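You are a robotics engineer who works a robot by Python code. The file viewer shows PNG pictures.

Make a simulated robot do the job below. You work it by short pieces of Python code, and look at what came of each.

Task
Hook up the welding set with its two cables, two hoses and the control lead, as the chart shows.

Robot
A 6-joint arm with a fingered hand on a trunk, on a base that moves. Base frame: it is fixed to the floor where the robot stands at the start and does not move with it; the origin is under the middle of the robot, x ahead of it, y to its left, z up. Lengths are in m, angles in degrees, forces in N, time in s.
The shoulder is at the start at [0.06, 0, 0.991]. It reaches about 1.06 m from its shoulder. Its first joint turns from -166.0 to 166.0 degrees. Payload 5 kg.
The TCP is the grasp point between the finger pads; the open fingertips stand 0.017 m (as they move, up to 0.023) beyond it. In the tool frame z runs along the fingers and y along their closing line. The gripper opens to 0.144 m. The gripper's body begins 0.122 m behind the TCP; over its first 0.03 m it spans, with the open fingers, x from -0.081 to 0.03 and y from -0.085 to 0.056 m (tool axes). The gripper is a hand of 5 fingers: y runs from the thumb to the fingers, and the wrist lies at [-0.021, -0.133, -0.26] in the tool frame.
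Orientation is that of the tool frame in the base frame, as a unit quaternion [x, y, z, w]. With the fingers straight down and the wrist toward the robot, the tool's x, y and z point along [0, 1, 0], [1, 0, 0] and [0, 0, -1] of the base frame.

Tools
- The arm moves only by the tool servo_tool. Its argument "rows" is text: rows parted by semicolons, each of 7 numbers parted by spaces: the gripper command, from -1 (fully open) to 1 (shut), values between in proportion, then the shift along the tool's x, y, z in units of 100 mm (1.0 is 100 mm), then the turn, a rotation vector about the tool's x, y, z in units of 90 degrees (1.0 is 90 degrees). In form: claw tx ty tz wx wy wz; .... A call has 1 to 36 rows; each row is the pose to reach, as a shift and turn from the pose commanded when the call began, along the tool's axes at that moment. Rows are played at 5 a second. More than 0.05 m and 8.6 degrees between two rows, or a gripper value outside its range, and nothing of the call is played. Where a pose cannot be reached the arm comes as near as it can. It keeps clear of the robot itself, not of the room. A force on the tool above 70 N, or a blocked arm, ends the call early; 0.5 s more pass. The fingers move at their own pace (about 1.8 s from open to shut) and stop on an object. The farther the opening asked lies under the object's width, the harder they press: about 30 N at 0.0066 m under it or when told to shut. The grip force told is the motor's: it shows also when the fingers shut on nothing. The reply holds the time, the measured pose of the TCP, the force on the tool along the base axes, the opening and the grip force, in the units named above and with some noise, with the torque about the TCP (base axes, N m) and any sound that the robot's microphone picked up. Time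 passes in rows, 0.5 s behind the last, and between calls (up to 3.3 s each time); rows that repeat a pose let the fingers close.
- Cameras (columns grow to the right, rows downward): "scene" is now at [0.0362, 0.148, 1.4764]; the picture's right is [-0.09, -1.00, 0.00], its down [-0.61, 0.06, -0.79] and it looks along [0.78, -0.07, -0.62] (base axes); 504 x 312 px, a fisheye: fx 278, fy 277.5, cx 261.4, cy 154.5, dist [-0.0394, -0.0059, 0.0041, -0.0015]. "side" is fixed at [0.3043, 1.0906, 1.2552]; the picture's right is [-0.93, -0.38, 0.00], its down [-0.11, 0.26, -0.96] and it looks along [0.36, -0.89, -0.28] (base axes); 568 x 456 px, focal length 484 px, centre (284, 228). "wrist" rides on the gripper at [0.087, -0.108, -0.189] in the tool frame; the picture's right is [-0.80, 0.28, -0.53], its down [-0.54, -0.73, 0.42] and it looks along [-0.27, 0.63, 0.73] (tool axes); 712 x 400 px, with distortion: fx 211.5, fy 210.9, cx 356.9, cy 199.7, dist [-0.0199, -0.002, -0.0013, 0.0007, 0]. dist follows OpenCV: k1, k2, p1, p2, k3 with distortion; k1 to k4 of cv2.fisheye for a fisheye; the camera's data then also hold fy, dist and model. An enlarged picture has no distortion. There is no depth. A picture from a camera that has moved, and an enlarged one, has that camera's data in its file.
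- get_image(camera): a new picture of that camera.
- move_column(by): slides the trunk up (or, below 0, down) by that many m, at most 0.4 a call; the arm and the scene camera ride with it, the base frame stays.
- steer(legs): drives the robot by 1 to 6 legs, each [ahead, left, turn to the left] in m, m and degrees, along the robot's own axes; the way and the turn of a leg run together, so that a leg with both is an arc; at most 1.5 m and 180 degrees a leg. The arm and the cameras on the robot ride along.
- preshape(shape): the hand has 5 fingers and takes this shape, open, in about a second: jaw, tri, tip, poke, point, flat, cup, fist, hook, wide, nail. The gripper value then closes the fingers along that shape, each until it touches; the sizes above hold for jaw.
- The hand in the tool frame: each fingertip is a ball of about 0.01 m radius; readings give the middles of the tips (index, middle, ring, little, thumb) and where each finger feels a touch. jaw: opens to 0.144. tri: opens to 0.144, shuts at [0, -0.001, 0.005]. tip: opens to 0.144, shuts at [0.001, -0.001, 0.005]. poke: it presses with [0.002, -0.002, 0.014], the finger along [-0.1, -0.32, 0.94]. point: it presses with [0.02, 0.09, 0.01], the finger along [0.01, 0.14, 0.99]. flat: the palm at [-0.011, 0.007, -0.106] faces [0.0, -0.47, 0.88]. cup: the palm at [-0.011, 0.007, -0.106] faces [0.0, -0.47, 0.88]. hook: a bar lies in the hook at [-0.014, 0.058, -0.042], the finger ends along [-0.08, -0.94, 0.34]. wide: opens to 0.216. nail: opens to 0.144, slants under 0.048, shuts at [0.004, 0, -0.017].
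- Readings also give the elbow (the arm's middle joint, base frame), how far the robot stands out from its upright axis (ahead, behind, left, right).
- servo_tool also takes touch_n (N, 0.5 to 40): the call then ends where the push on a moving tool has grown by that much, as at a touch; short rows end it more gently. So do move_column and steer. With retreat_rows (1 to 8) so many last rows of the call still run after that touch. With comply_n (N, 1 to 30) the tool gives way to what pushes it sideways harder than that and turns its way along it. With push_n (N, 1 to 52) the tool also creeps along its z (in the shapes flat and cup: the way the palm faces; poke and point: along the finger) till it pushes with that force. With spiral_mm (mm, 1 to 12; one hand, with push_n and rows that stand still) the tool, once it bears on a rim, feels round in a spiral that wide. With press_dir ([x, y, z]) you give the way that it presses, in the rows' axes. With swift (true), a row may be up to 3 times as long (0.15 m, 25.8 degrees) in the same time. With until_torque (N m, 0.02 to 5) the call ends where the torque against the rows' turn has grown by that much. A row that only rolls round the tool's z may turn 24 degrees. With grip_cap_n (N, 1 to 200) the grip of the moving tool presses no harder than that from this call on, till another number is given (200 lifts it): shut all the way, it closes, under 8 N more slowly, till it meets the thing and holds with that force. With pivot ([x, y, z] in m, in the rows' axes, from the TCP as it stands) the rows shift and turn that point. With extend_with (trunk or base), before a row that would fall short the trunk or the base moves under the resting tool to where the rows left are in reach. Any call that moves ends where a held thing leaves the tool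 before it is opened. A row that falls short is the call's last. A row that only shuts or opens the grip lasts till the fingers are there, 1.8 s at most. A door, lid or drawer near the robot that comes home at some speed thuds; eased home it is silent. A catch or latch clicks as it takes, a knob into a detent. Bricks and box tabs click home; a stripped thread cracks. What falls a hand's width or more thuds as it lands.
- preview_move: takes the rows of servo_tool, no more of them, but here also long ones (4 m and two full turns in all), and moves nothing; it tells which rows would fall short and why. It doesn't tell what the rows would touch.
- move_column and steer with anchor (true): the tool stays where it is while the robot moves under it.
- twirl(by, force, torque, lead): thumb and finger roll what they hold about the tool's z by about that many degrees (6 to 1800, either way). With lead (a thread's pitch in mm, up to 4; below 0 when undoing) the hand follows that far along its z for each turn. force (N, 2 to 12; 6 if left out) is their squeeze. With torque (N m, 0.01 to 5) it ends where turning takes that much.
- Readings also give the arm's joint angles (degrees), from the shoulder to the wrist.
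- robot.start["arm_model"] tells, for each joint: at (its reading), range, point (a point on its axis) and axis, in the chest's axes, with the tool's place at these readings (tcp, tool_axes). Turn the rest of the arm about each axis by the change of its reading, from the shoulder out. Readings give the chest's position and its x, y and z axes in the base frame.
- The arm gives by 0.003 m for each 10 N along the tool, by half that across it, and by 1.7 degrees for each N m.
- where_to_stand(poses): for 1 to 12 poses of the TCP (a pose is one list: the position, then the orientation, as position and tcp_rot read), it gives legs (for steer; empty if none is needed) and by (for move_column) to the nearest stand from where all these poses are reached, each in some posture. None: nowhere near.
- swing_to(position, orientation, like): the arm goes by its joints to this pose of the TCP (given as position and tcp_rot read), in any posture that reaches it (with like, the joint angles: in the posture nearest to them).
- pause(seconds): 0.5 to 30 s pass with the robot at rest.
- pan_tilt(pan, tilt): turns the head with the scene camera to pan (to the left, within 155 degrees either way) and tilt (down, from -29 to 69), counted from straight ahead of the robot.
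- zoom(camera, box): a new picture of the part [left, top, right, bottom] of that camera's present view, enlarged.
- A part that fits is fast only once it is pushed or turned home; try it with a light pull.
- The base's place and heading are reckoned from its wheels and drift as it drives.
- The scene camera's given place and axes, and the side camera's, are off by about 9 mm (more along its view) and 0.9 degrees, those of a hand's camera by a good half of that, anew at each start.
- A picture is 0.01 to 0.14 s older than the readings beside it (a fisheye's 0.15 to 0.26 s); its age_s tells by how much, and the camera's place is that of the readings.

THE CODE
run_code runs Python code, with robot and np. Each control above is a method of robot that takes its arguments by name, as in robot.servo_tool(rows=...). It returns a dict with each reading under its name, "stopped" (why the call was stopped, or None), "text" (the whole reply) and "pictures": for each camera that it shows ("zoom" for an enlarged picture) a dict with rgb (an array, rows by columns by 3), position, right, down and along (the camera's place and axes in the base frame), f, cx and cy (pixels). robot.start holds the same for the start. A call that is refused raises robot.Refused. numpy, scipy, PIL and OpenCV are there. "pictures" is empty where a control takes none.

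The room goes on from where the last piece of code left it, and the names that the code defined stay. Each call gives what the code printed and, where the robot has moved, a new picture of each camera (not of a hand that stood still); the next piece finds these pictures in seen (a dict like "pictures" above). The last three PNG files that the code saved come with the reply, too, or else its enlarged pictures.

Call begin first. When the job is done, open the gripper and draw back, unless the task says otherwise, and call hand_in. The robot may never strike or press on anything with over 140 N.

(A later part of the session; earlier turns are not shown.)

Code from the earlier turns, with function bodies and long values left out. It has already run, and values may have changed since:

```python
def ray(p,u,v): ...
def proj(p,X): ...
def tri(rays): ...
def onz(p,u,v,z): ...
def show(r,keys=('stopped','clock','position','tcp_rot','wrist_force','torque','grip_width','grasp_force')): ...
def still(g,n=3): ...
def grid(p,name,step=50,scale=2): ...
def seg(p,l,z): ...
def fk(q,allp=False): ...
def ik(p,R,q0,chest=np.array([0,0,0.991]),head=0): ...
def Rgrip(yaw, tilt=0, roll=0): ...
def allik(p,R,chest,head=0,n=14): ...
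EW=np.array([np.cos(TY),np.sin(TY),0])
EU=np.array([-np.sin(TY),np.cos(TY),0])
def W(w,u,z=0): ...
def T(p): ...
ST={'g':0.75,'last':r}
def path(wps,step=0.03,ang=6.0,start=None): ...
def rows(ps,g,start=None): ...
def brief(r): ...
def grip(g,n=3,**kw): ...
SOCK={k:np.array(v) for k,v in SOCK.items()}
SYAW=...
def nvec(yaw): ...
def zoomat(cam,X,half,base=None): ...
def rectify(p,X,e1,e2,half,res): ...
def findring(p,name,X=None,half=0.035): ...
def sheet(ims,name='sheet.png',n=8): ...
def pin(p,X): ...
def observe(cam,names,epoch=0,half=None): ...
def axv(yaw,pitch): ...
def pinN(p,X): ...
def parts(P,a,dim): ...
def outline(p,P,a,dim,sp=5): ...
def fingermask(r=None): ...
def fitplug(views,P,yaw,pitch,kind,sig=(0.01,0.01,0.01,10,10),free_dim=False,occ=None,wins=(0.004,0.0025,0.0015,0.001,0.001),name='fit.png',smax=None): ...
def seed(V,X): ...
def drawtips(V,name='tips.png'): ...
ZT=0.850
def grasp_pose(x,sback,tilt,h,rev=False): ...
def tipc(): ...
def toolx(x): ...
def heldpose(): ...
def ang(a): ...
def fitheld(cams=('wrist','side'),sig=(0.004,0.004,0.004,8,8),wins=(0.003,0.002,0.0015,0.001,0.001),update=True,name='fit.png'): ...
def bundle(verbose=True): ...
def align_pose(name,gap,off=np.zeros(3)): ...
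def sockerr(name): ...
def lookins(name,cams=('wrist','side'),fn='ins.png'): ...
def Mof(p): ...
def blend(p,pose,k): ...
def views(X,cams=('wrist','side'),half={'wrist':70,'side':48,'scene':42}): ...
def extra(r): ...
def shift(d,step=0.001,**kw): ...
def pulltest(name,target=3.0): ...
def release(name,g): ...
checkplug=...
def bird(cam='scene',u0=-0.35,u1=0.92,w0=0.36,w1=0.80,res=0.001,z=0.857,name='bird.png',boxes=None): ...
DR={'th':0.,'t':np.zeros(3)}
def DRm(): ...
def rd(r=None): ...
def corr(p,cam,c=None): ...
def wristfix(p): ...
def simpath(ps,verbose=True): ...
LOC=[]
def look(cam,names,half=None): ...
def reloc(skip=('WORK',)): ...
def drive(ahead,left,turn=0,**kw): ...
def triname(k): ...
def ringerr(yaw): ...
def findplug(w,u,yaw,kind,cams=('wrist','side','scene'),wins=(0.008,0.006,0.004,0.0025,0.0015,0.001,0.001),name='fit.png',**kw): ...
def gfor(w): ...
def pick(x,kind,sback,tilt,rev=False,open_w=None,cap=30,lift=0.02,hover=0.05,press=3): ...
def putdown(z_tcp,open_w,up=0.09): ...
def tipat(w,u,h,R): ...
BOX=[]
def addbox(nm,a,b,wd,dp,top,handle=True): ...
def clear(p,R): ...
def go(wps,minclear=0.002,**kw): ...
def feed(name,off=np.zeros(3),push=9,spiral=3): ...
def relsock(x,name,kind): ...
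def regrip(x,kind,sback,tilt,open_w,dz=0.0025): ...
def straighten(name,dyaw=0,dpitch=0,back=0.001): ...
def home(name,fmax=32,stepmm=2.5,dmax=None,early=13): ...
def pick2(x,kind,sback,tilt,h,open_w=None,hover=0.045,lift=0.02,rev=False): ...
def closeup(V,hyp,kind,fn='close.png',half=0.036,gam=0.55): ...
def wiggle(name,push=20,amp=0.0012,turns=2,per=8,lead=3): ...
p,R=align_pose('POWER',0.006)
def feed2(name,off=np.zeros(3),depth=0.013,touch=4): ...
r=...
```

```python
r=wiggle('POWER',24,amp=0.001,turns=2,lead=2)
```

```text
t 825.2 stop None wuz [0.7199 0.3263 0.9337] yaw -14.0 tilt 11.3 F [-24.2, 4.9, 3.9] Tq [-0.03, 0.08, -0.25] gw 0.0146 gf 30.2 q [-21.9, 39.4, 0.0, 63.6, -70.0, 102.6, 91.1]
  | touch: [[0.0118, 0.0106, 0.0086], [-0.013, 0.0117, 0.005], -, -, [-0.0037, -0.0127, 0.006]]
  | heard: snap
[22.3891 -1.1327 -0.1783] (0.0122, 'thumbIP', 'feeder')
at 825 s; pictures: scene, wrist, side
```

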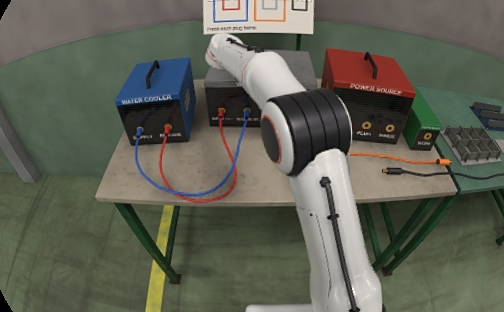

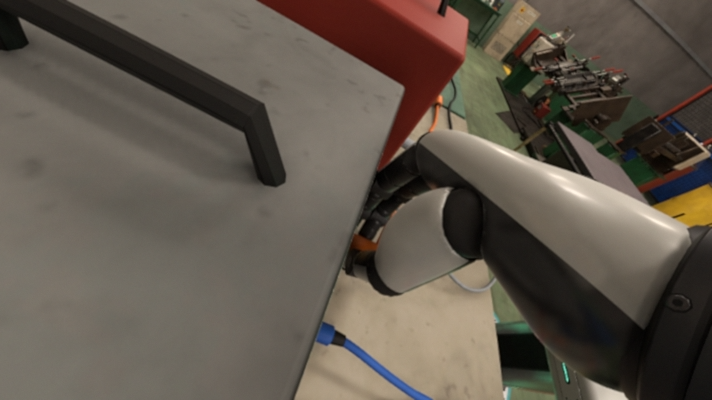

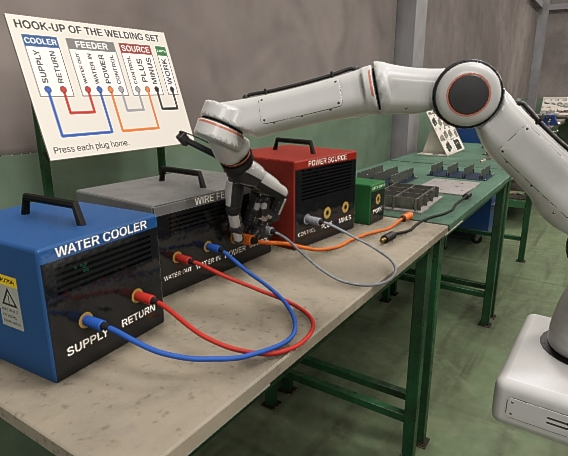

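```python
n=nvec(SYAW['POWER'])
pulltest('POWER')
r=shift(n*0.0008,hold=2,quiet=True)
r=release('POWER',gfor(0.036))
p,R=rd();r=go([(p-n*0.01+[0,0,0.02],R)],step=0.01,quiet=True)
V=checkplug('POWER','pow')
o1=bird('side',-0.8,0.6,name='bird.png')
```

```text
axial -14.0 depth 21.5 
  axial -4.9 depth 20.5 
  axial -1.1 depth 20.2 
  axial 2.6 depth 20.1 
t 834.5 stop None wuz [0.7166 0.3266 0.934 ] yaw -13.6 tilt 11.8 F [0.3, 0.0, 0.38] Tq [-0.01, 0.02, -0.02] gw 0.0374 gf 0.0 q [-22.1, 38.0, 0.0, 65.9, -69.9, 101.0, 92.7]
clear (0.0241, 'thumbIP', 'feeder')
sim: n 8 err 0.0000 maxstep 0.9 end [-23, 32, 0, 68, -72, 107, 88] minJ6 101 minJ2 32
t 836.6 stop None wuz [0.6874 0.3261 0.9922] yaw -13.0 tilt 11.8 F [0.5, 0.3, -0.4] Tq [0.02, 0.03, -0.01] gw 0.0374 gf 0.0 q [-23.2, 31.2, 0.0, 68.4, -72.0, 106.2, 88.0]
fit wuz [0.7446 0.3266 0.9249] yaw -12.0 pitch 0.8 dim  n [125, 78] inl 0.93
POWER body face vs panel mm 0.2
at 838 s; pictures: scene, wrist, side, fit.png, bird.png
```

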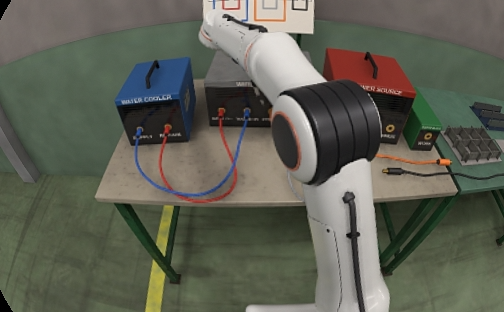

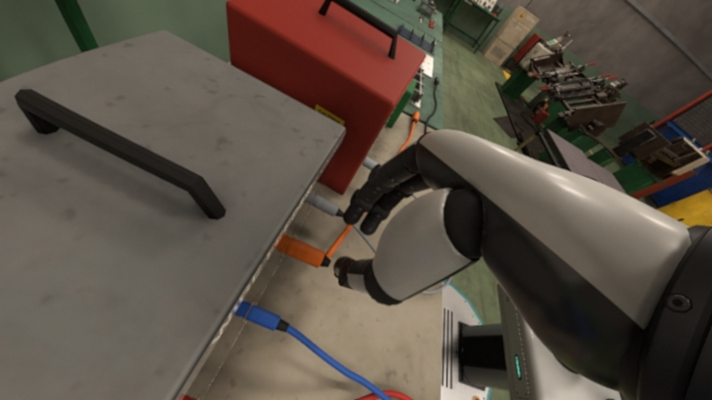

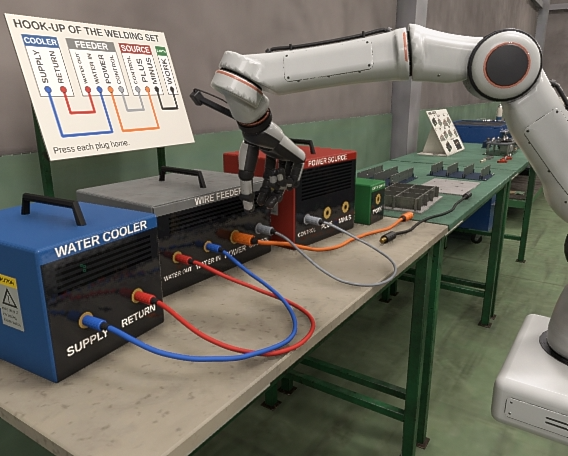

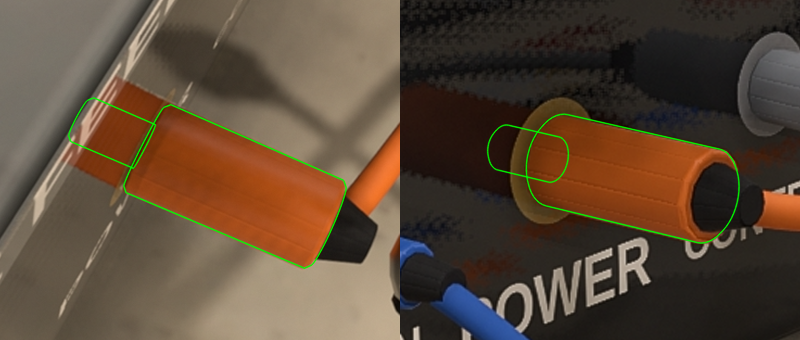

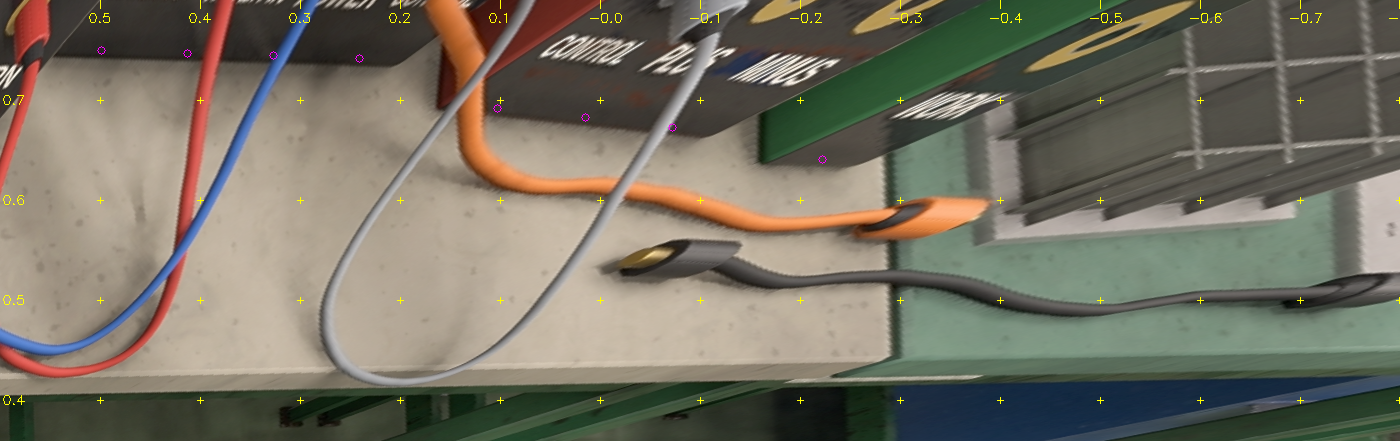

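```python
x0=np.r_[W(0.578,-0.335,ZT+0.0117),-100,0]
for tl in (10,14):
    pg,Rg=grasp_pose(x0,0.029,tl,0.0125);print(tl,T(pg),clear(pg,Rg))
p,R=rd()
pg,Rg=grasp_pose(x0,0.029,11,0.0125)
wps=[(W(0.56,0.25,1.05),Rgrip(-20,12)),(W(0.52,0.0,1.06),Rgrip(-45,12)),(W(0.54,-0.2,1.03),Rgrip(-80,12)),(pg+[0,0,0.1],Rg),(pg,Rg)]
ps=path(wps);Q,e,d=simpath(ps);print(min(clear(*k) for k in ps));print(np.round(Q[::4]).astype(int))
n=nvec(SYAW['PLUS'])
for tl in (10,12,15):
    R1=Rgrip(SYAW['PLUS'],tl);p1=SOCK['PLUS']-n*0.027-R1@np.array([0,0,0.008]);print(tl,clear(p1,R1))
    R2=Rgrip(SYAW['MINUS'],tl);p2=SOCK['MINUS']-n*0.027-R2@np.array([0,0,0.008]);print('  minus',tl,clear(p2,R2))
ps=path(wps+[(pg+[0,0,0.03],Rg),(W(0.53,-0.15,0.93),Rgrip(-70,11)),(W(0.56,0.0,0.93),Rgrip(-30,11)),(p1,R1)]);Q,e,d=simpath(ps)
print(BOX)
```

```text
10 [ 0.5767 -0.3052  0.8674] (-0.0027, 'thumbbase', 'earth')
14 [ 0.5767 -0.3048  0.8674] (-0.0088, 'thumbbase', 'earth')
sim: n 30 err 0.0514 maxstep 20.3 end [33, 74, 0, 12, -92, 147, 79] minJ6 108 minJ2 5
(-0.0043, 'thumbbase', 'earth')
[[ -24   29    0   69  -73  108   86]
 [ -21   12    0   88  -72  108   90]
 [ -12    6    0   95  -73  109   91]
 [   1    6    0   94  -72  108   89]
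 [  13   15    0   84  -74  112   89]
 [  24   34    0   59  -82  128   84]
 [  31   63    0   15 -111  164   55]
 [  33   71    0   12  -98  153   73]]
10 (0.0133, 'thumbbase', 'source')
  minus 10 (0.0138, 'thumbbase', 'source')
12 (0.0163, 'thumbIP', 'source')
  minus 12 (0.0168, 'thumbIP', 'source')
15 (0.0182, 'thumbIP', 'source')
  minus 15 (0.0186, 'thumbIP', 'source')
sim: n 49 err 0.0514 maxstep 20.3 end [6, 20, 0, 94, -64, 70, 97] minJ6 70 minJ2 5
[('cooler', array([0.9174, 0.5422, 0.942 ]), array([[ 0.9921,  0.1253,  0.    ],
       [-0.1253,  0.9921,  0.    ],
       [ 0.    , -0.    ,  1.    ]]), array([0.12 , 0.111, 0.092])), ('coolerH', array([0.9174, 0.5422, 1.054 ]), array([[ 0.9921,  0.1253,  0.    ],
       [-0.1253,  0.9921,  0.    ],
       [ 0.    , -0.    ,  1.    ]]), array([0.08 , 0.009, 0.022])), ('feeder', array([0.9147, 0.1728, 0.943 ]), array([[ 0.9699,  0.2436,  0.    ],
       [-0.2436,  0.9699,  0.    ],
       [ 0.    , -0.    ,  1.    ]]), array([0.11 , 0.182, 0.093])), ('feederH', array([0.9147, 0.1728, 1.056 ]), array([[ 0.9699,  0.2436,  0.    ],
       [-0.2436,  0.9699,  0.    ],
       [ 0.    , -0.    ,  1.    ]]), array([0.07 , 0.009, 0.022])), ('source', array([ 0.7926, -0.1739,  0.962 ]), array([[ 0.9483,  0.3173,  0.    ],
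       [-0.3173,  0.9483,  0.    ],
       [ 0.    , -0.    ,  1.    ]]), array([0.13 , 0.14 , 0.112])), ('sourceH', array([ 0.7926, -0.1739,  1.094 ]), array([[ 0.9483,  0.3173,  0.    ],
       [-0.3173,  0.9483,  0.    ],
       [ 0.    , -0.    ,  1.    ]]), array([0.09 , 0.009, 0.022])), ('earth', array([ 0.6739, -0.3798,  0.9075]), array([[ 0.9699,  0.2436,  0.    ],
       [-0.2436,  0.9699,  0.    ],
       [ 0.    , -0.    ,  1.    ]]), array([0.1   , 0.051 , 0.0575]))]
at 838 s; pictures: none, as the robot has not moved
```

```python
pg,Rg=grasp_pose(x0,0.025,0,0.0125,rev=True);print(T(pg),clear(pg,Rg))
wps=[(W(0.58,0.30,1.05),Rgrip(10,10)),(W(0.58,0.15,1.06),Rgrip(55,5)),(W(0.57,-0.1,1.04),Rgrip(78,0)),(pg+[0,0,0.1],Rg),(pg,Rg)]
ps=path(wps);Q,e,d=simpath(ps);print(min(clear(*k) for k in ps));print(np.round(Q[::4]).astype(int))
w2=[(pg+[0,0,0.05],Rg),(W(0.52,-0.18,0.93),Rgrip(100,0)),(W(0.51,-0.03,0.93),Rgrip(130,0)),(W(0.56,0.01,0.92),Rgrip(155,0)),(W(0.56,0.01,0.868),Rgrip(155,0))]
ps=path(wps+w2);Q,e,d=simpath(ps);print(min(clear(*k) for k in ps));print(np.round(Q[-28::3]).astype(int))
x1=np.r_[W(0.585,0.005,ZT+0.0117),-25,0]
p1,R1=grasp_pose(x1,0.029,11,0.0125);print(clear(p1,R1))
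```

```text
[ 0.5769 -0.31    0.8675] (0.0192, 'ixPIP', 'earth')
sim: n 33 err 0.0000 maxstep 13.4 end [54, 46, 0, 60, 18, 67, -90] minJ6 50 minJ2 -7
(0.0192, 'ixPIP', 'earth')
[[-24  29   0  69 -73 108  86]
 [-23   3   0  98 -65  88  78]
 [ -9  -6   0 106 -49  64  52]
 [  8  -7   0 106 -21  51   7]
 [ 24  -2   0 102   0  51 -31]
 [ 37   9   0  91  10  61 -63]
 [ 46  22   0  77  13  68 -78]
 [ 52  39   0  57  11  76 -85]
 [ 54  45   0  58  16  69 -89]]
sim: n 53 err 0.0000 maxstep 13.4 end [33, 34, 0, 81, 4, 99, -151] minJ6 50 minJ2 -7
(0.0149, 'ixPIP', 'earth')
[[  49   30    0   68   13   71  -82]
 [  54   44    0   49   10   79  -86]
 [  54   45    0   58   16   69  -89]
 [  54   45    0   56   14   72  -88]
 [  53   33    0   73   18   74 -103]
 [  50   25    0   85   17   79 -115]
 [  46   22    0   90   15   85 -127]
 [  40   22    0   90   10   92 -137]
 [  35   29    0   81    3  102 -147]
 [  33   34    0   81    4   99 -151]]
(0.0387, 'cam', 'source')
at 838 s; pictures: none, as the robot has not moved
```

```python
r=go([(W(0.58,0.30,1.05),Rgrip(10,10)),(W(0.58,0.15,1.06),Rgrip(55,5)),(W(0.56,-0.1,1.04),Rgrip(78,0)),(W(0.56,-0.36,0.975),Rgrip(78,0))])
V=views(W(0.578,-0.32,0.862),('wrist','side','scene'))
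closeup(V,[(x0[:3],axv(x0[3],0))],'pow',half=0.06)
```

```text
clear (0.0483, 'ixPIP', 'source')
sim: n 30 err 0.0000 maxstep 13.4 end [57, 54, 0, 33, 6, 88, -87] minJ6 50 minJ2 -7
t 845.3 stop None wuz [ 0.5587 -0.3604  0.9764] yaw 77.9 tilt 0.1 F [-0.5, -0.4, -0.3] Tq [0.01, 0.0, 0.02] gw 0.0374 gf 0.0 q [56.6, 52.7, 0.0, 34.0, 6.0, 87.9, -86.6]
at 845 s; pictures: scene, wrist, side, close.png
```

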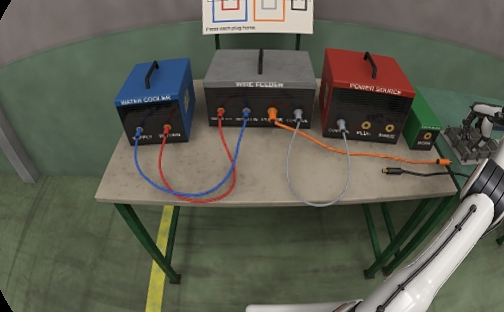

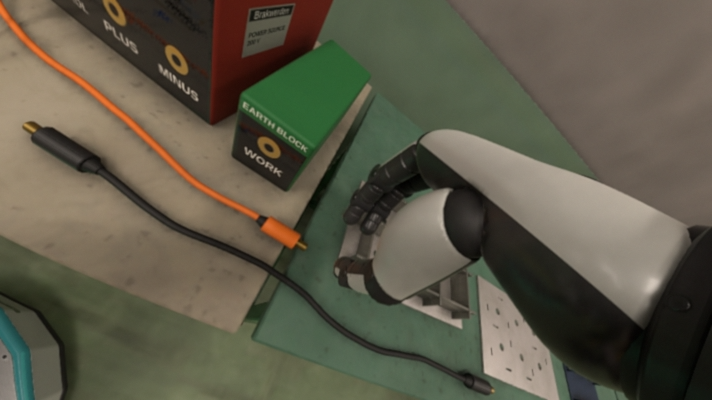

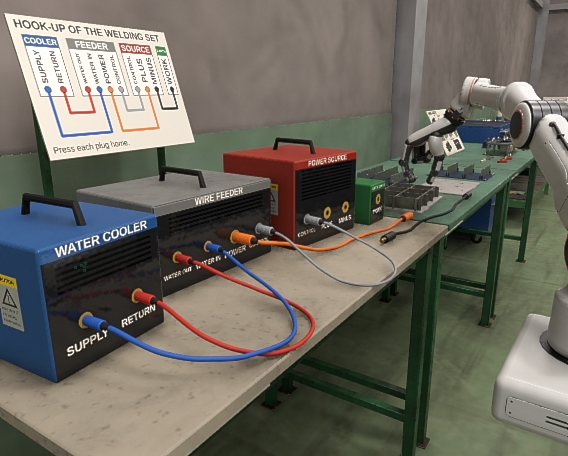

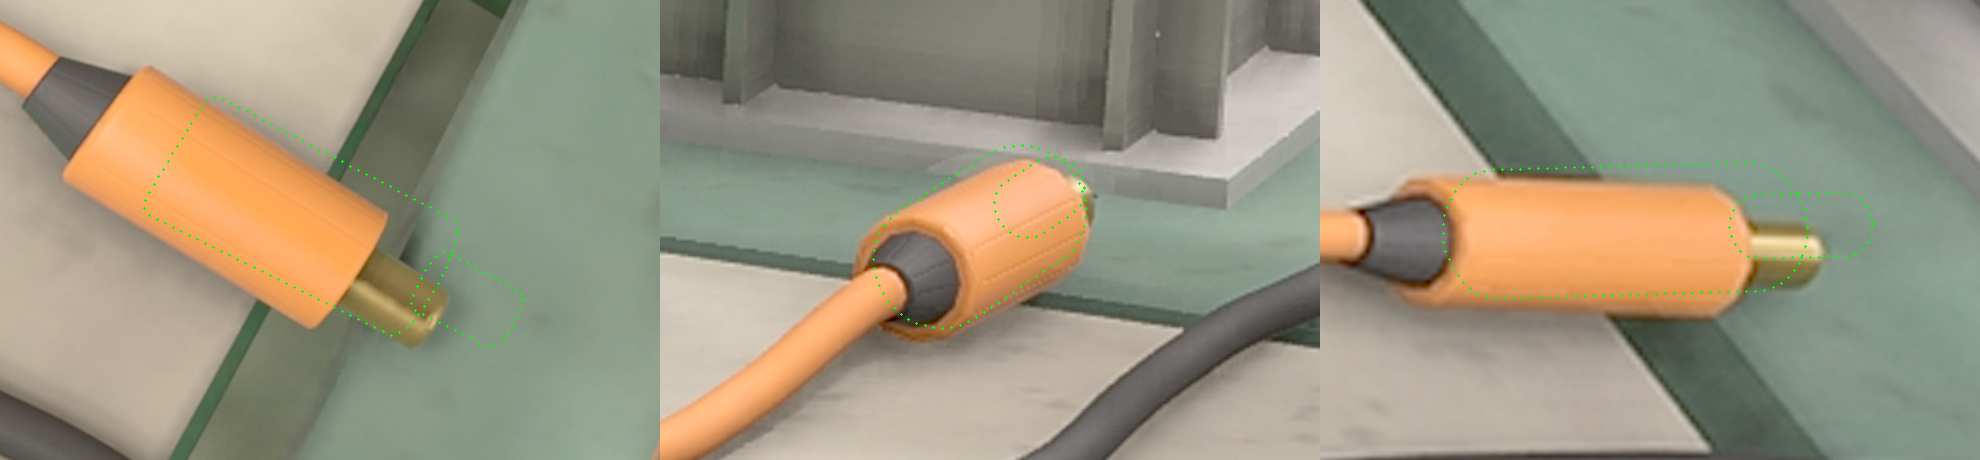

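```python
x=findplug(0.572,-0.319,-106,'pow',cams=('wrist','scene','side'))
for sb in (0.028,0.032):
    pg,Rg=grasp_pose(x,sb,0,0.0125,rev=True);print(T(pg),clear(pg,Rg))
w=corr(robot.get_image(camera='wrist')['pictures']['wrist'],'wrist')
```

```text
fit wuz [ 0.572  -0.3217  0.8624] yaw -104.5 pitch -0.8 dim  n [122, 39, 45] inl 0.83
[ 0.5729 -0.2937  0.8675] (0.0113, 'ixPIP', 'earth')
[ 0.5731 -0.2897  0.8675] (0.0088, 'ixPIP', 'earth')
at 845 s; pictures: fit.png
```

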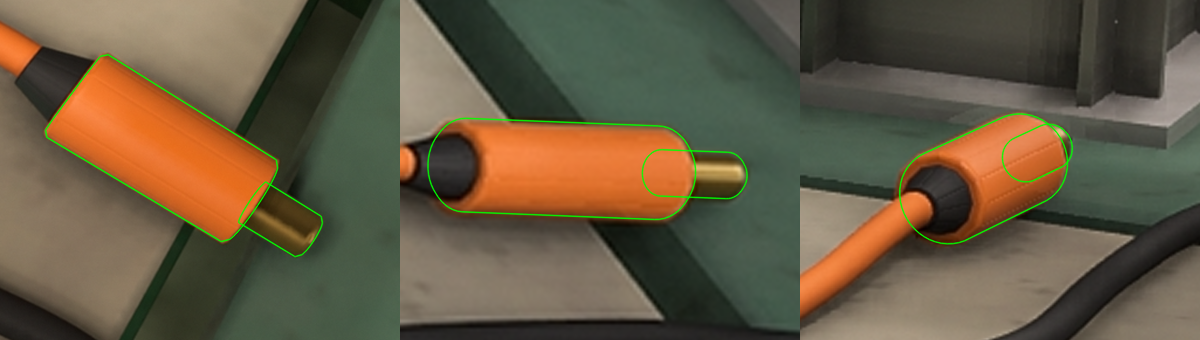

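```python
LOC.clear();ims=look('wrist',['PLUS','MINUS','WORK']);WR=list(LOC);print([(l[1],np.round(np.cross(SOCK[l[1]]-(DRm()@l[2]+DR['t']),DRm()@l[3])*1000,1)) for l in LOC])
r=pick2(x,'pow',0.025,0,0.0125,open_w=0.033,hover=0.05,lift=0.02,rev=True)
xh=fitheld(cams=('wrist','scene'))
```

```text
[('PLUS', array([ 0.5, -0.4,  0.2])), ('MINUS', array([-0.2, -0.1, -0.3])), ('WORK', array([-0.1,  0.5, -0.1]))]
clear (0.0135, 'ixPIP', 'earth')
sim: n 4 err 0.0000 maxstep 0.3 end [53, 41, 0, 68, 21, 60, -85] minJ6 60 minJ2 41
t 850.4 stop None wuz [ 0.5741 -0.2974  0.8682] yaw 75.4 tilt 0.0 F [-0.17, 0.08, 0.59] Tq [0.0, 0.0, 0.03] gw 0.0322 gf 0.0 q [52.4, 41.6, 0.0, 67.9, 20.8, 59.7, -85.3]
  | touch: [-, -, -, -, [0.0048, -0.0332, 0.0186]]
t 852.8 stop None wuz [ 0.5742 -0.2973  0.8681] yaw 75.4 tilt 0.1 F [0.18, 0.41, 0.53] Tq [-0.01, 0.0, -0.02] gw 0.02 gf 4.5 q [52.4, 41.6, 0.0, 67.9, 20.9, 59.7, -85.3]
  | touch: [[0.0123, 0.0124, 0.0066], [-0.0122, 0.0114, 0.0051], -, -, [-0.0001, -0.012, 0.0053]]
t 854.1 stop None wuz [ 0.574  -0.2975  0.868 ] yaw 75.4 tilt -0.0 F [0.08, 0.18, 0.12] Tq [0.0, 0.02, 0.03] gw 0.0167 gf 30.0 q [52.4, 41.6, 0.0, 68.0, 20.8, 59.6, -85.3]
  | touch: [[0.0128, 0.0122, 0.0053], [-0.0116, 0.0126, 0.0054], -, -, [-0.0002, -0.0116, 0.0034]]
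clear (0.0133, 'ixPIP', 'earth')
t 855.5 stop None wuz [ 0.5737 -0.297   0.8882] yaw 75.4 tilt -0.0 F [0.6, 0.2, -0.8] Tq [-0.01, 0.0, 0.01] gw 0.0167 gf 30.3 q [52.4, 40.6, 0.0, 66.7, 19.2, 61.7, -84.2]
  | touch: [[0.0134, 0.0119, 0.005], [-0.0118, 0.0122, 0.0053], -, -, [-0.0005, -0.0116, 0.0045]]
fit wuz [ 0.5737 -0.3204  0.8819] yaw -104.1 pitch 3.1 dim  n [47, 8] inl 0.96
 in tool [-23.4212   0.7966   6.3732] [-0.9985  0.0073 -0.0541] change mm [1.048  2.1656 0.6951] deg 3.9
at 856 s; pictures: scene, wrist, side, fit.png
```

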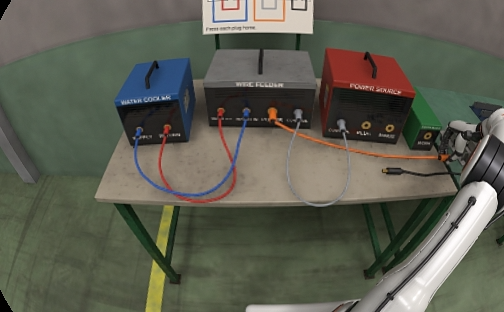

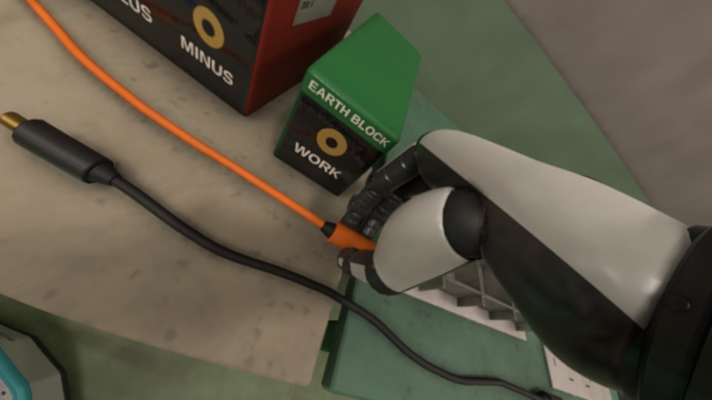

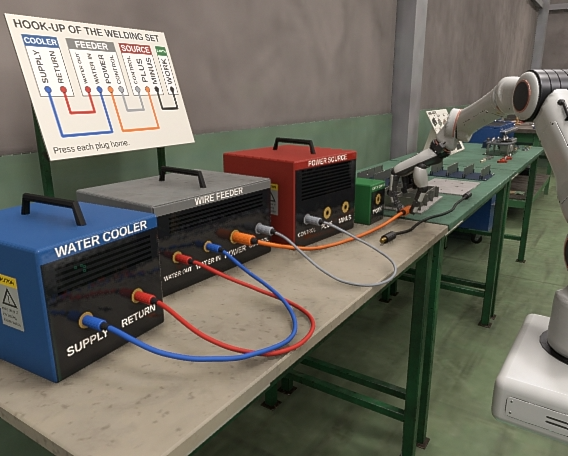

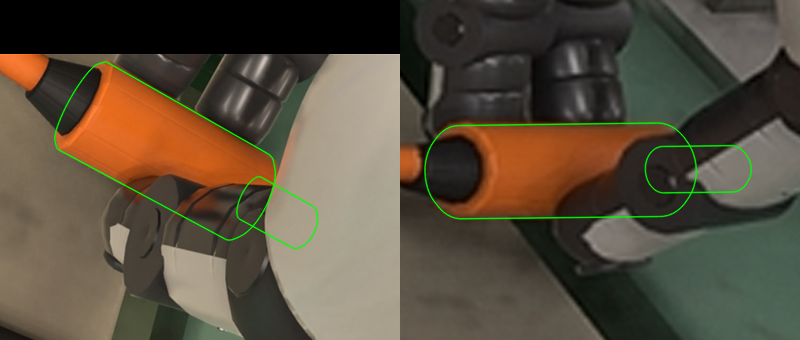

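```python
r=go([(W(0.555,-0.25,0.905),Rgrip(82,0)),(W(0.51,-0.17,0.93),Rgrip(100,0)),(W(0.49,-0.06,0.93),Rgrip(125,0)),(W(0.51,-0.01,0.925),Rgrip(140,0))],step=0.015,ang=4,hold=2)
extra(r)
```

```text
clear (0.0114, 'ixPIP', 'earth')
sim: n 23 err 0.0000 maxstep 3.1 end [39, 21, 0, 92, 9, 94, -141] minJ6 62 minJ2 18
t 861.2 stop None wuz [ 0.509  -0.011   0.9244] yaw 140.0 tilt 0.1 F [0.11, -0.47, -0.34] Tq [-0.05, 0.02, -0.01] gw 0.0166 gf 30.0 q [39.2, 21.1, 0.0, 91.6, 8.6, 94.6, -141.5]
  | touch: [[0.0117, 0.0116, 0.0058], [-0.0119, 0.0118, 0.0047], -, -, [-0.0006, -0.0123, 0.0039]]
at 861 s; pictures: scene, wrist, side
```

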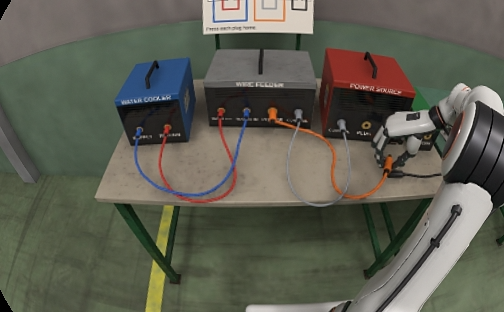

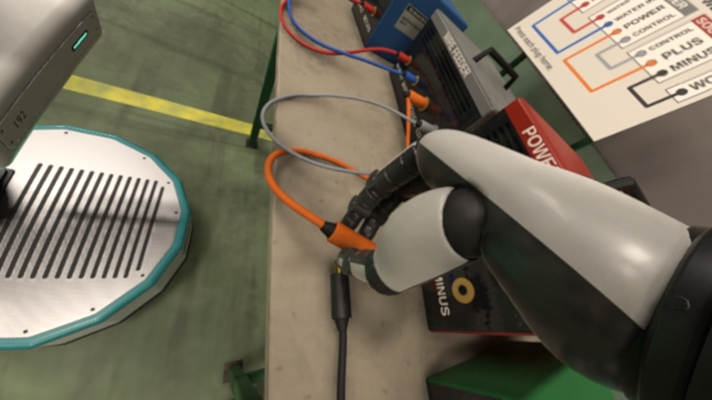

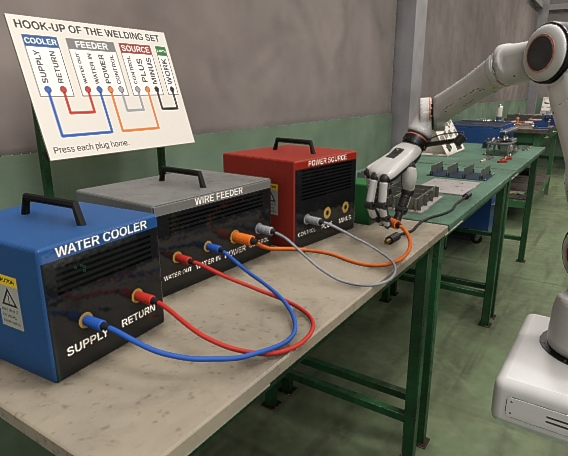

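```python
pt,Rt=W(0.572,0.02,0.868),Rgrip(156,0);print(clear(pt,Rt))
r=go([(pt+[0,0,0.04],Rt)],step=0.012,ang=4,hold=1)
r=putdown(0.867,0.033,up=0.02)
xp=np.r_[W(0.595,0.014,0.8617),-24,0]
r=go([(W(0.55,0.02,0.95),Rt)],step=0.015)
```

```text
(0.0265, 'palm', 'source')
clear (0.0265, 'palm', 'source')
sim: n 7 err 0.0000 maxstep 2.4 end [32, 33, 0, 77, 2, 104, -150] minJ6 95 minJ2 21
t 863.1 stop None wuz [0.5725 0.0209 0.9079] yaw 156.1 tilt 0.3 F [-0.2, -0.6, 0.1] Tq [-0.02, -0.01, 0.03] gw 0.0171 gf 29.5 q [31.4, 32.6, 0.0, 76.7, 1.5, 104.0, -149.9]
clear (0.0249, 'palm', 'source')
t 867.4 stop stopped in row 6: the force on the tool changed by as much as was asked; the commanded pose now lies on the row's line, as far along as the tool got wuz [0.5732 0.0203 0.8684] yaw 155.9 tilt 0.2 F [-0.2, 1.2, 0.1] Tq [0.01, 0.0, -0.04] gw 0.016 gf 29.5 q [31.4, 34.6, 0.0, 79.2, 4.2, 98.9, -150.1]
t 870.0 stop None wuz [0.5731 0.0197 0.8685] yaw 155.9 tilt 0.2 F [0.06, 0.01, 0.28] Tq [0.03, 0.02, 0.03] gw 0.0321 gf 0.1 q [31.5, 34.6, 0.0, 79.2, 4.2, 98.9, -150.1]
clear (0.0249, 'palm', 'source')
t 871.0 stop None wuz [0.5724 0.0204 0.8889] yaw 155.9 tilt 0.2 F [-0.1, -0.4, 0.1] Tq [-0.03, 0.0, -0.02] gw 0.0328 gf 0.0 q [31.5, 33.5, 0.0, 78.1, 2.9, 101.4, -150.0]
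clear (0.0322, 'palm', 'source')
sim: n 5 err 0.0000 maxstep 1.6 end [33, 28, 0, 78, -1, 109, -151] minJ6 101 minJ2 28
t 872.6 stop None wuz [0.5494 0.0197 0.9488] yaw 156.4 tilt -0.0 F [0.1, -0.6, 0.6] Tq [0.0, -0.02, 0.0] gw 0.0328 gf 0.1 q [32.6, 28.0, 0.0, 77.9, -1.2, 109.0, -151.8]
at 873 s; pictures: scene, wrist, side
```

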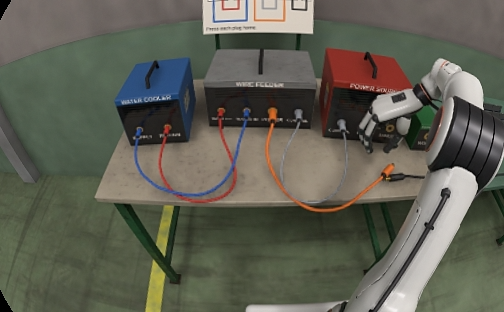

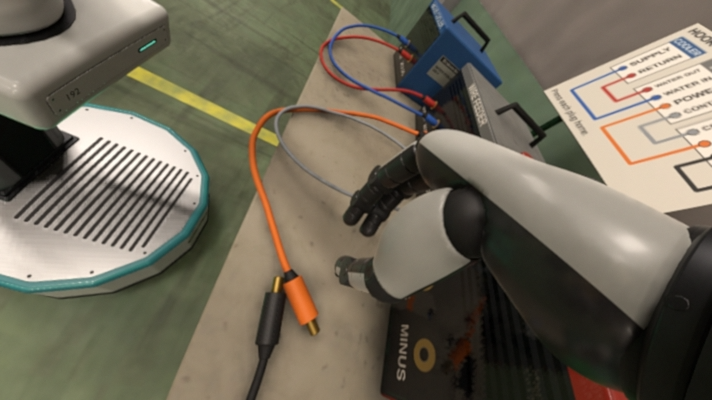

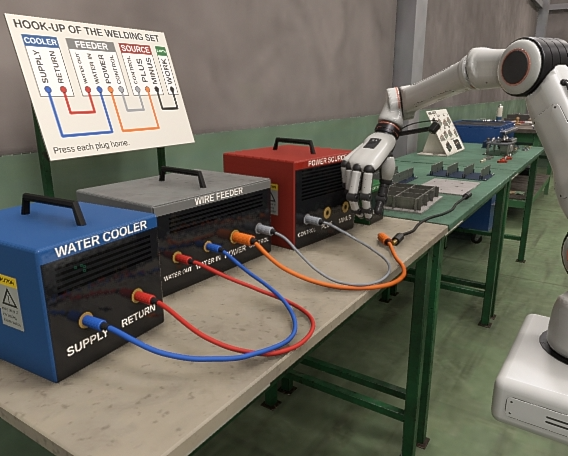

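```python
o2=bird('scene',-0.3,0.45,w0=0.33,name='bird2.png')
w=corr(robot.get_image(camera='wrist')['pictures']['wrist'],'wrist')
def pix2tab(p,u,v,z=0.8617):
    O,d=ray(p,u,v);return O+d*(z-O[2])/d[2]
for nm,uv in (('o front',(307,319)),('o rear',(292,279)),('b front',(275,294)),('b rear',(267,343))):
    print(nm,T(pix2tab(w,*uv)))
```

```text
o front [ 0.5469 -0.0547  0.8617]
o rear [ 0.5168 -0.0158  0.8617]
b front [ 0.5025 -0.036   0.8617]
b rear [ 0.5096 -0.0828  0.8617]
at 873 s; pictures: bird2.png
```

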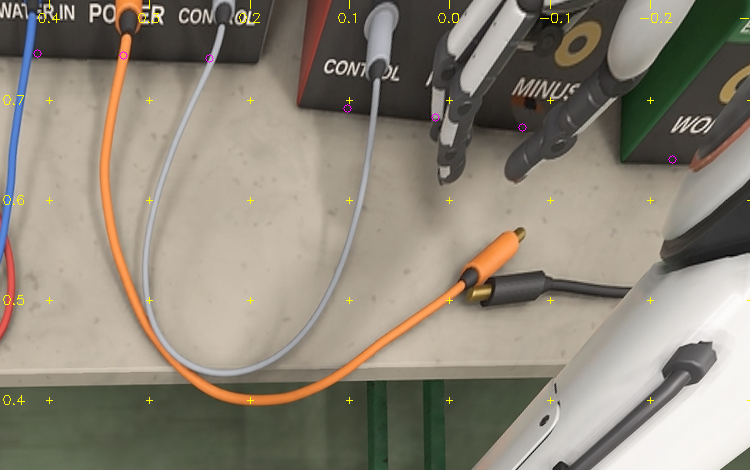

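```python
x=findplug(0.548,-0.055,-64,'pow',cams=('wrist','scene','side'),wins=(0.004,0.0025,0.0015,0.001,0.001),name='fit.png')
xb=findplug(0.503,-0.036,86,'pow',cams=('wrist','scene'),wins=(0.004,0.0025,0.0015,0.001,0.001),name='fit2.png')
for tl in (10,14):
  for sb in (-0.012,0.029):
    pg,Rg=grasp_pose(x,sb,tl,0.0125);print(tl,sb,T(pg),clear(pg,Rg))
pg,Rg=grasp_pose(x,-0.012,11,0.0125);pg2,_=grasp_pose(x,0.029,11,0.0125)
wps=[(W(0.52,0.02,1.0),Rgrip(120,0)),(W(0.52,0.0,1.02),Rgrip(70,5)),(W(0.52,-0.01,1.03),Rgrip(0,12)),(pg2+[0,0,0.1],Rg),(pg+[0,0,0.04],Rg),(pg,Rg),(pg2,Rg)]
ps=path(wps);Q,e,d=simpath(ps);print(min(clear(*k) for k in ps));print(np.round(Q[::4]).astype(int))
```

```text
fit wuz [ 0.55   -0.0544  0.8616] yaw -60.9 pitch -1.9 dim  n [149, 43, 52] inl 0.75
fit wuz [ 0.5032 -0.0347  0.8627] yaw 85.0 pitch 1.6 dim  n [171, 47] inl 0.87
10 -0.012 [ 0.5574 -0.0627  0.8674] (-0.0156, 'cam', 'source')
10 0.029 [ 0.5301 -0.0321  0.8674] (0.0049, 'cam', 'source')
14 -0.012 [ 0.5571 -0.0624  0.8674] (-0.01, 'cam', 'source')
14 0.029 [ 0.5299 -0.0318  0.8674] (0.0167, 'cam', 'source')
sim: n 46 err 0.0000 maxstep 12.1 end [11, 25, 0, 96, -64, 95, 116] minJ6 42 minJ2 -11
(-0.0147, 'cam', 'source')
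[[  33   28    0   78   -1  109 -152]
 [  36   17    0   89    9   95 -131]
 [  37    7    0   98   16   81 -110]
 [  37    1    0  105   19   66  -85]
 [  35   -4    0  109   14   54  -54]
 [  30   -9    0  114   -3   43  -13]
 [  23  -11    0  116  -31   45   34]
 [  16   -8    0  113  -51   61   66]
 [  11    1    0  107  -63   78   85]
 [  10   11    0   98  -68   95   97]
 [  12   22    0   88  -68  106  104]
 [  13   30    0   88  -65   96  112]]
at 873 s; pictures: fit.png, fit2.png
```

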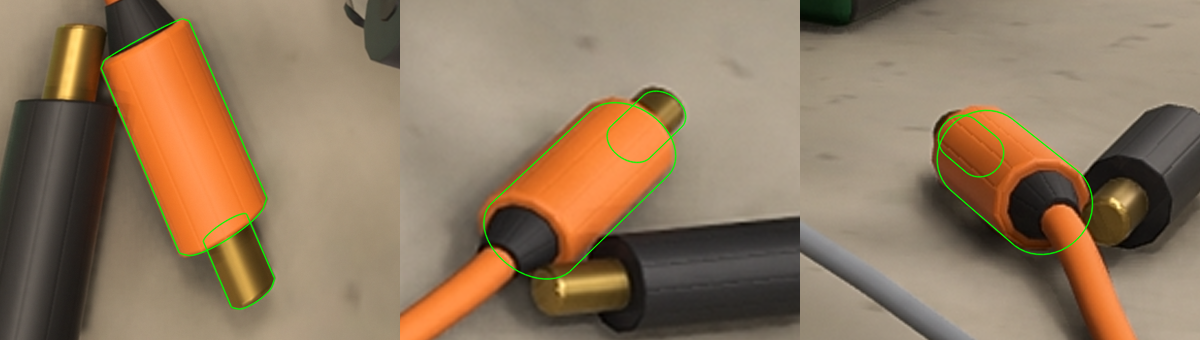

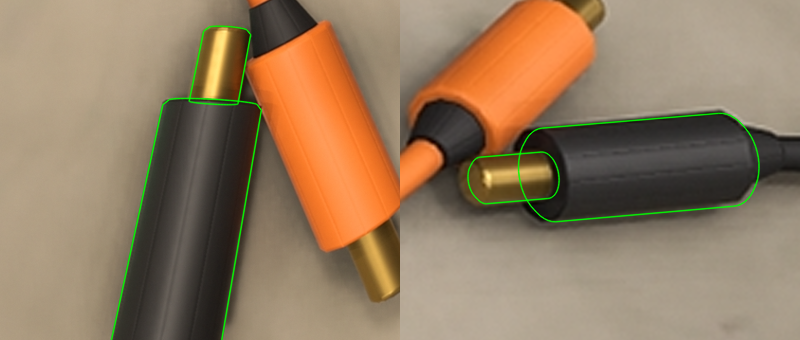

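```python
r=go([(W(0.52,0.02,0.98),Rgrip(125,0)),(W(0.505,-0.07,0.96),Rgrip(85,3))])
r=robot.preshape(shape='tip');rd(r);ST['g']=-1
r=grip(gfor(0.032),8);print(r['fingertips'])
xb=findplug(0.503,-0.035,85,'pow',cams=('wrist','side'),wins=(0.004,0.0025,0.0015,0.001,0.001),name='fit2.png')
print(clear(*grasp_pose(xb,0.040,3,0.0125)))
```

```text
clear (0.0523, 'palm', 'source')
sim: n 13 err 0.0000 maxstep 5.4 end [45, 7, 0, 105, 23, 61, -88] minJ6 61 minJ2 7
t 875.9 stop None wuz [ 0.5052 -0.0692  0.9606] yaw 84.9 tilt 3.2 F [-0.5, 0.9, 0.4] Tq [-0.01, 0.02, 0.01] gw 0.0328 gf 0.1 q [44.3, 7.3, 0.0, 104.6, 22.8, 61.2, -87.7]
t 880.6 stop None wuz [ 0.505  -0.0692  0.9606] yaw 85.0 tilt 3.1 F [0.1, 0.07, 0.0] Tq [0.0, -0.03, 0.0] gw 0.0326 gf 0.1 q [44.3, 7.3, 0.0, 104.7, 22.8, 61.2, -87.7]
[[-0.0001, 0.025, 0.0064], [-0.0117, -0.0052, -0.0669], [-0.0354, -0.0108, -0.0786], [-0.0516, -0.0119, -0.0881], [0.0003, -0.0275, 0.0037]]
fit wuz [ 0.5036 -0.0345  0.8627] yaw 84.8 pitch 0.5 dim  n [115, 47] inl 0.84
(0.0811, 'palm', 'earth')
at 881 s; pictures: scene, wrist, side, fit2.png
```

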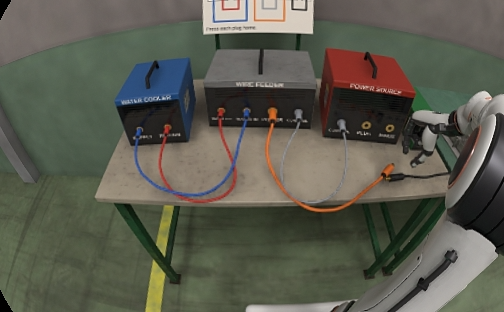

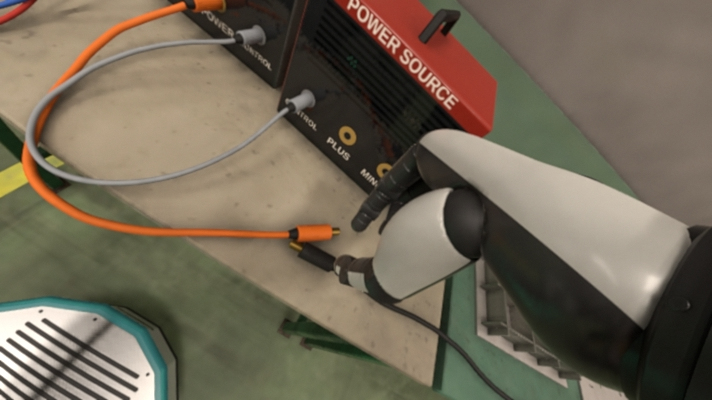

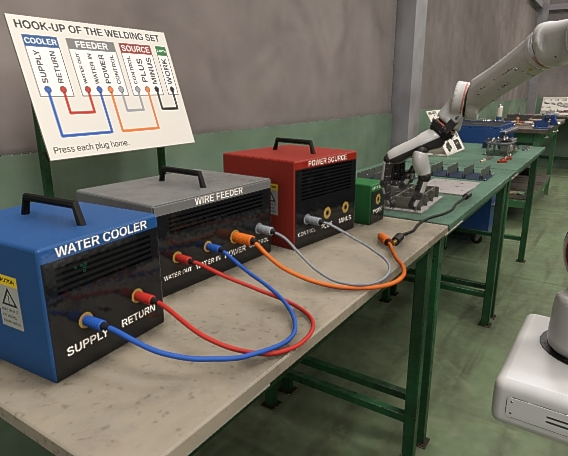

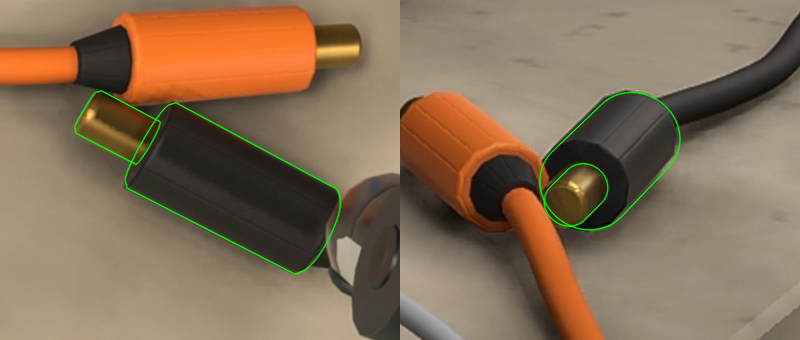

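```python
r=pick2(xb,'pow',0.038,0,0.0125,open_w=0.031,hover=0.04,lift=0.004)
p,R=rd()
r=go([(p-EU*0.035-EW*0.003,R),(W(0.515,-0.155,p[2]),R)],step=0.008,hold=2);extra(r)
```

```text
clear (0.0854, 'palm', 'earth')
sim: n 4 err 0.0000 maxstep 0.4 end [43, 12, 0, 113, 35, 46, -95] minJ6 46 minJ2 11
t 885.2 stop None wuz [ 0.5079 -0.0734  0.8686] yaw 85.0 tilt -0.1 F [-0.3, -0.36, -0.38] Tq [-0.03, 0.0, -0.01] gw 0.0325 gf 0.0 q [43.3, 12.0, 0.0, 112.4, 34.1, 46.7, -95.5]
t 887.8 stop None wuz [ 0.5079 -0.0733  0.8688] yaw 85.0 tilt -0.1 F [-0.02, 0.1, 0.05] Tq [-0.06, -0.01, 0.01] gw 0.0203 gf 4.3 q [43.3, 12.0, 0.0, 112.4, 34.1, 46.7, -95.5]
  | touch: [[0.0002, 0.0114, 0.0051], -, -, -, [0.0003, -0.0123, 0.0039]]
t 889.1 stop None wuz [ 0.508  -0.0733  0.8687] yaw 85.0 tilt -0.1 F [-0.3, 0.04, -0.1] Tq [0.01, -0.01, -0.01] gw 0.017 gf 30.0 q [43.3, 12.0, 0.0, 112.4, 34.2, 46.7, -95.5]
  | touch: [[0.0009, 0.0117, 0.0066], -, -, -, [0.0004, -0.0123, 0.0043]]
clear (0.0859, 'palm', 'earth')
t 889.7 stop None wuz [ 0.5072 -0.0738  0.8726] yaw 85.0 tilt -0.1 F [-0.1, 0.6, -0.8] Tq [0.0, 0.01, 0.01] gw 0.017 gf 30.0 q [43.6, 11.6, 0.0, 112.5, 34.5, 47.1, -96.0]
  | touch: [[0.0006, 0.0118, 0.0058], -, -, -, [0.0006, -0.0124, 0.0039]]
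clear (0.0703, 'palm', 'earth')
sim: n 11 err 0.0000 maxstep 1.5 end [49, 21, 0, 100, 30, 54, -99] minJ6 47 minJ2 12
t 892.5 stop None wuz [ 0.5148 -0.1556  0.8726] yaw 85.0 tilt -0.0 F [0.25, 0.07, -0.86] Tq [0.06, -0.01, 0.0] gw 0.0169 gf 30.2 q [49.3, 20.9, 0.0, 99.7, 30.3, 54.2, -99.4]
  | touch: [[0.0012, 0.0103, 0.0063], -, -, -, [0.0003, -0.0121, 0.0042]]
at 893 s; pictures: scene, wrist, side
```

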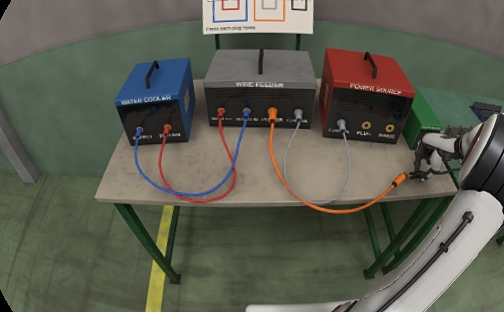

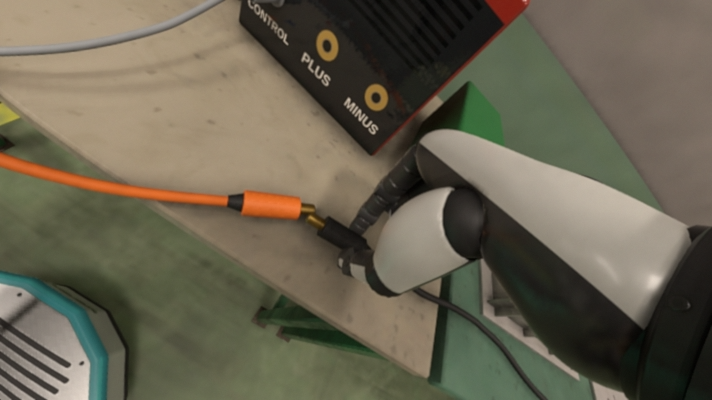

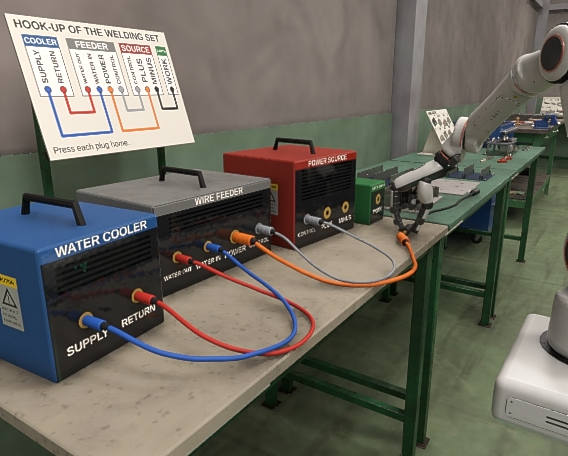

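```python
w=corr(robot.get_image(camera='wrist')['pictures']['wrist'],'wrist')
Pf=pix2tab(w,301,208);Pr=pix2tab(w,244,203);print(T(Pf),T(Pr))
d=Pf-Pr;yaw=np.degrees(np.arctan2(d[1],d[0]))
x=findplug(*T(Pf)[:2],yaw,'pow',cams=('wrist','scene','side'),wins=(0.004,0.0025,0.0015,0.001,0.001),name='fit.png')
xb=fitheld(cams=('wrist',),sig=(0.003,0.003,0.001,10,3),name='fit2.png')
for tl in (10,14):
    pg,Rg=grasp_pose(x,0.029,tl,0.0125);print(tl,T(pg),clear(pg,Rg))
o2=bird('scene',-0.3,0.45,w0=0.33,name='bird2.png')
```

```text
[ 0.5124 -0.0894  0.8617] [ 0.4804 -0.0474  0.8617]
fit wuz [ 0.51   -0.087   0.8612] yaw -65.8 pitch -0.9 dim  n [181, 43, 51] inl 0.76
fit wuz [ 0.5104 -0.1178  0.8643] yaw 84.8 pitch -0.0 dim  n [127] inl 0.9
 in tool [38.0786  0.5319  8.2994] [1.     0.0032 0.0005] change mm [-1.0319 -0.2394  2.3012] deg 0.6
10 [ 0.4921 -0.063   0.8674] (0.0353, 'cam', 'source')
14 [ 0.4919 -0.0628  0.8674] (0.046, 'cam', 'source')
at 893 s; pictures: fit.png, fit2.png, bird2.png
```

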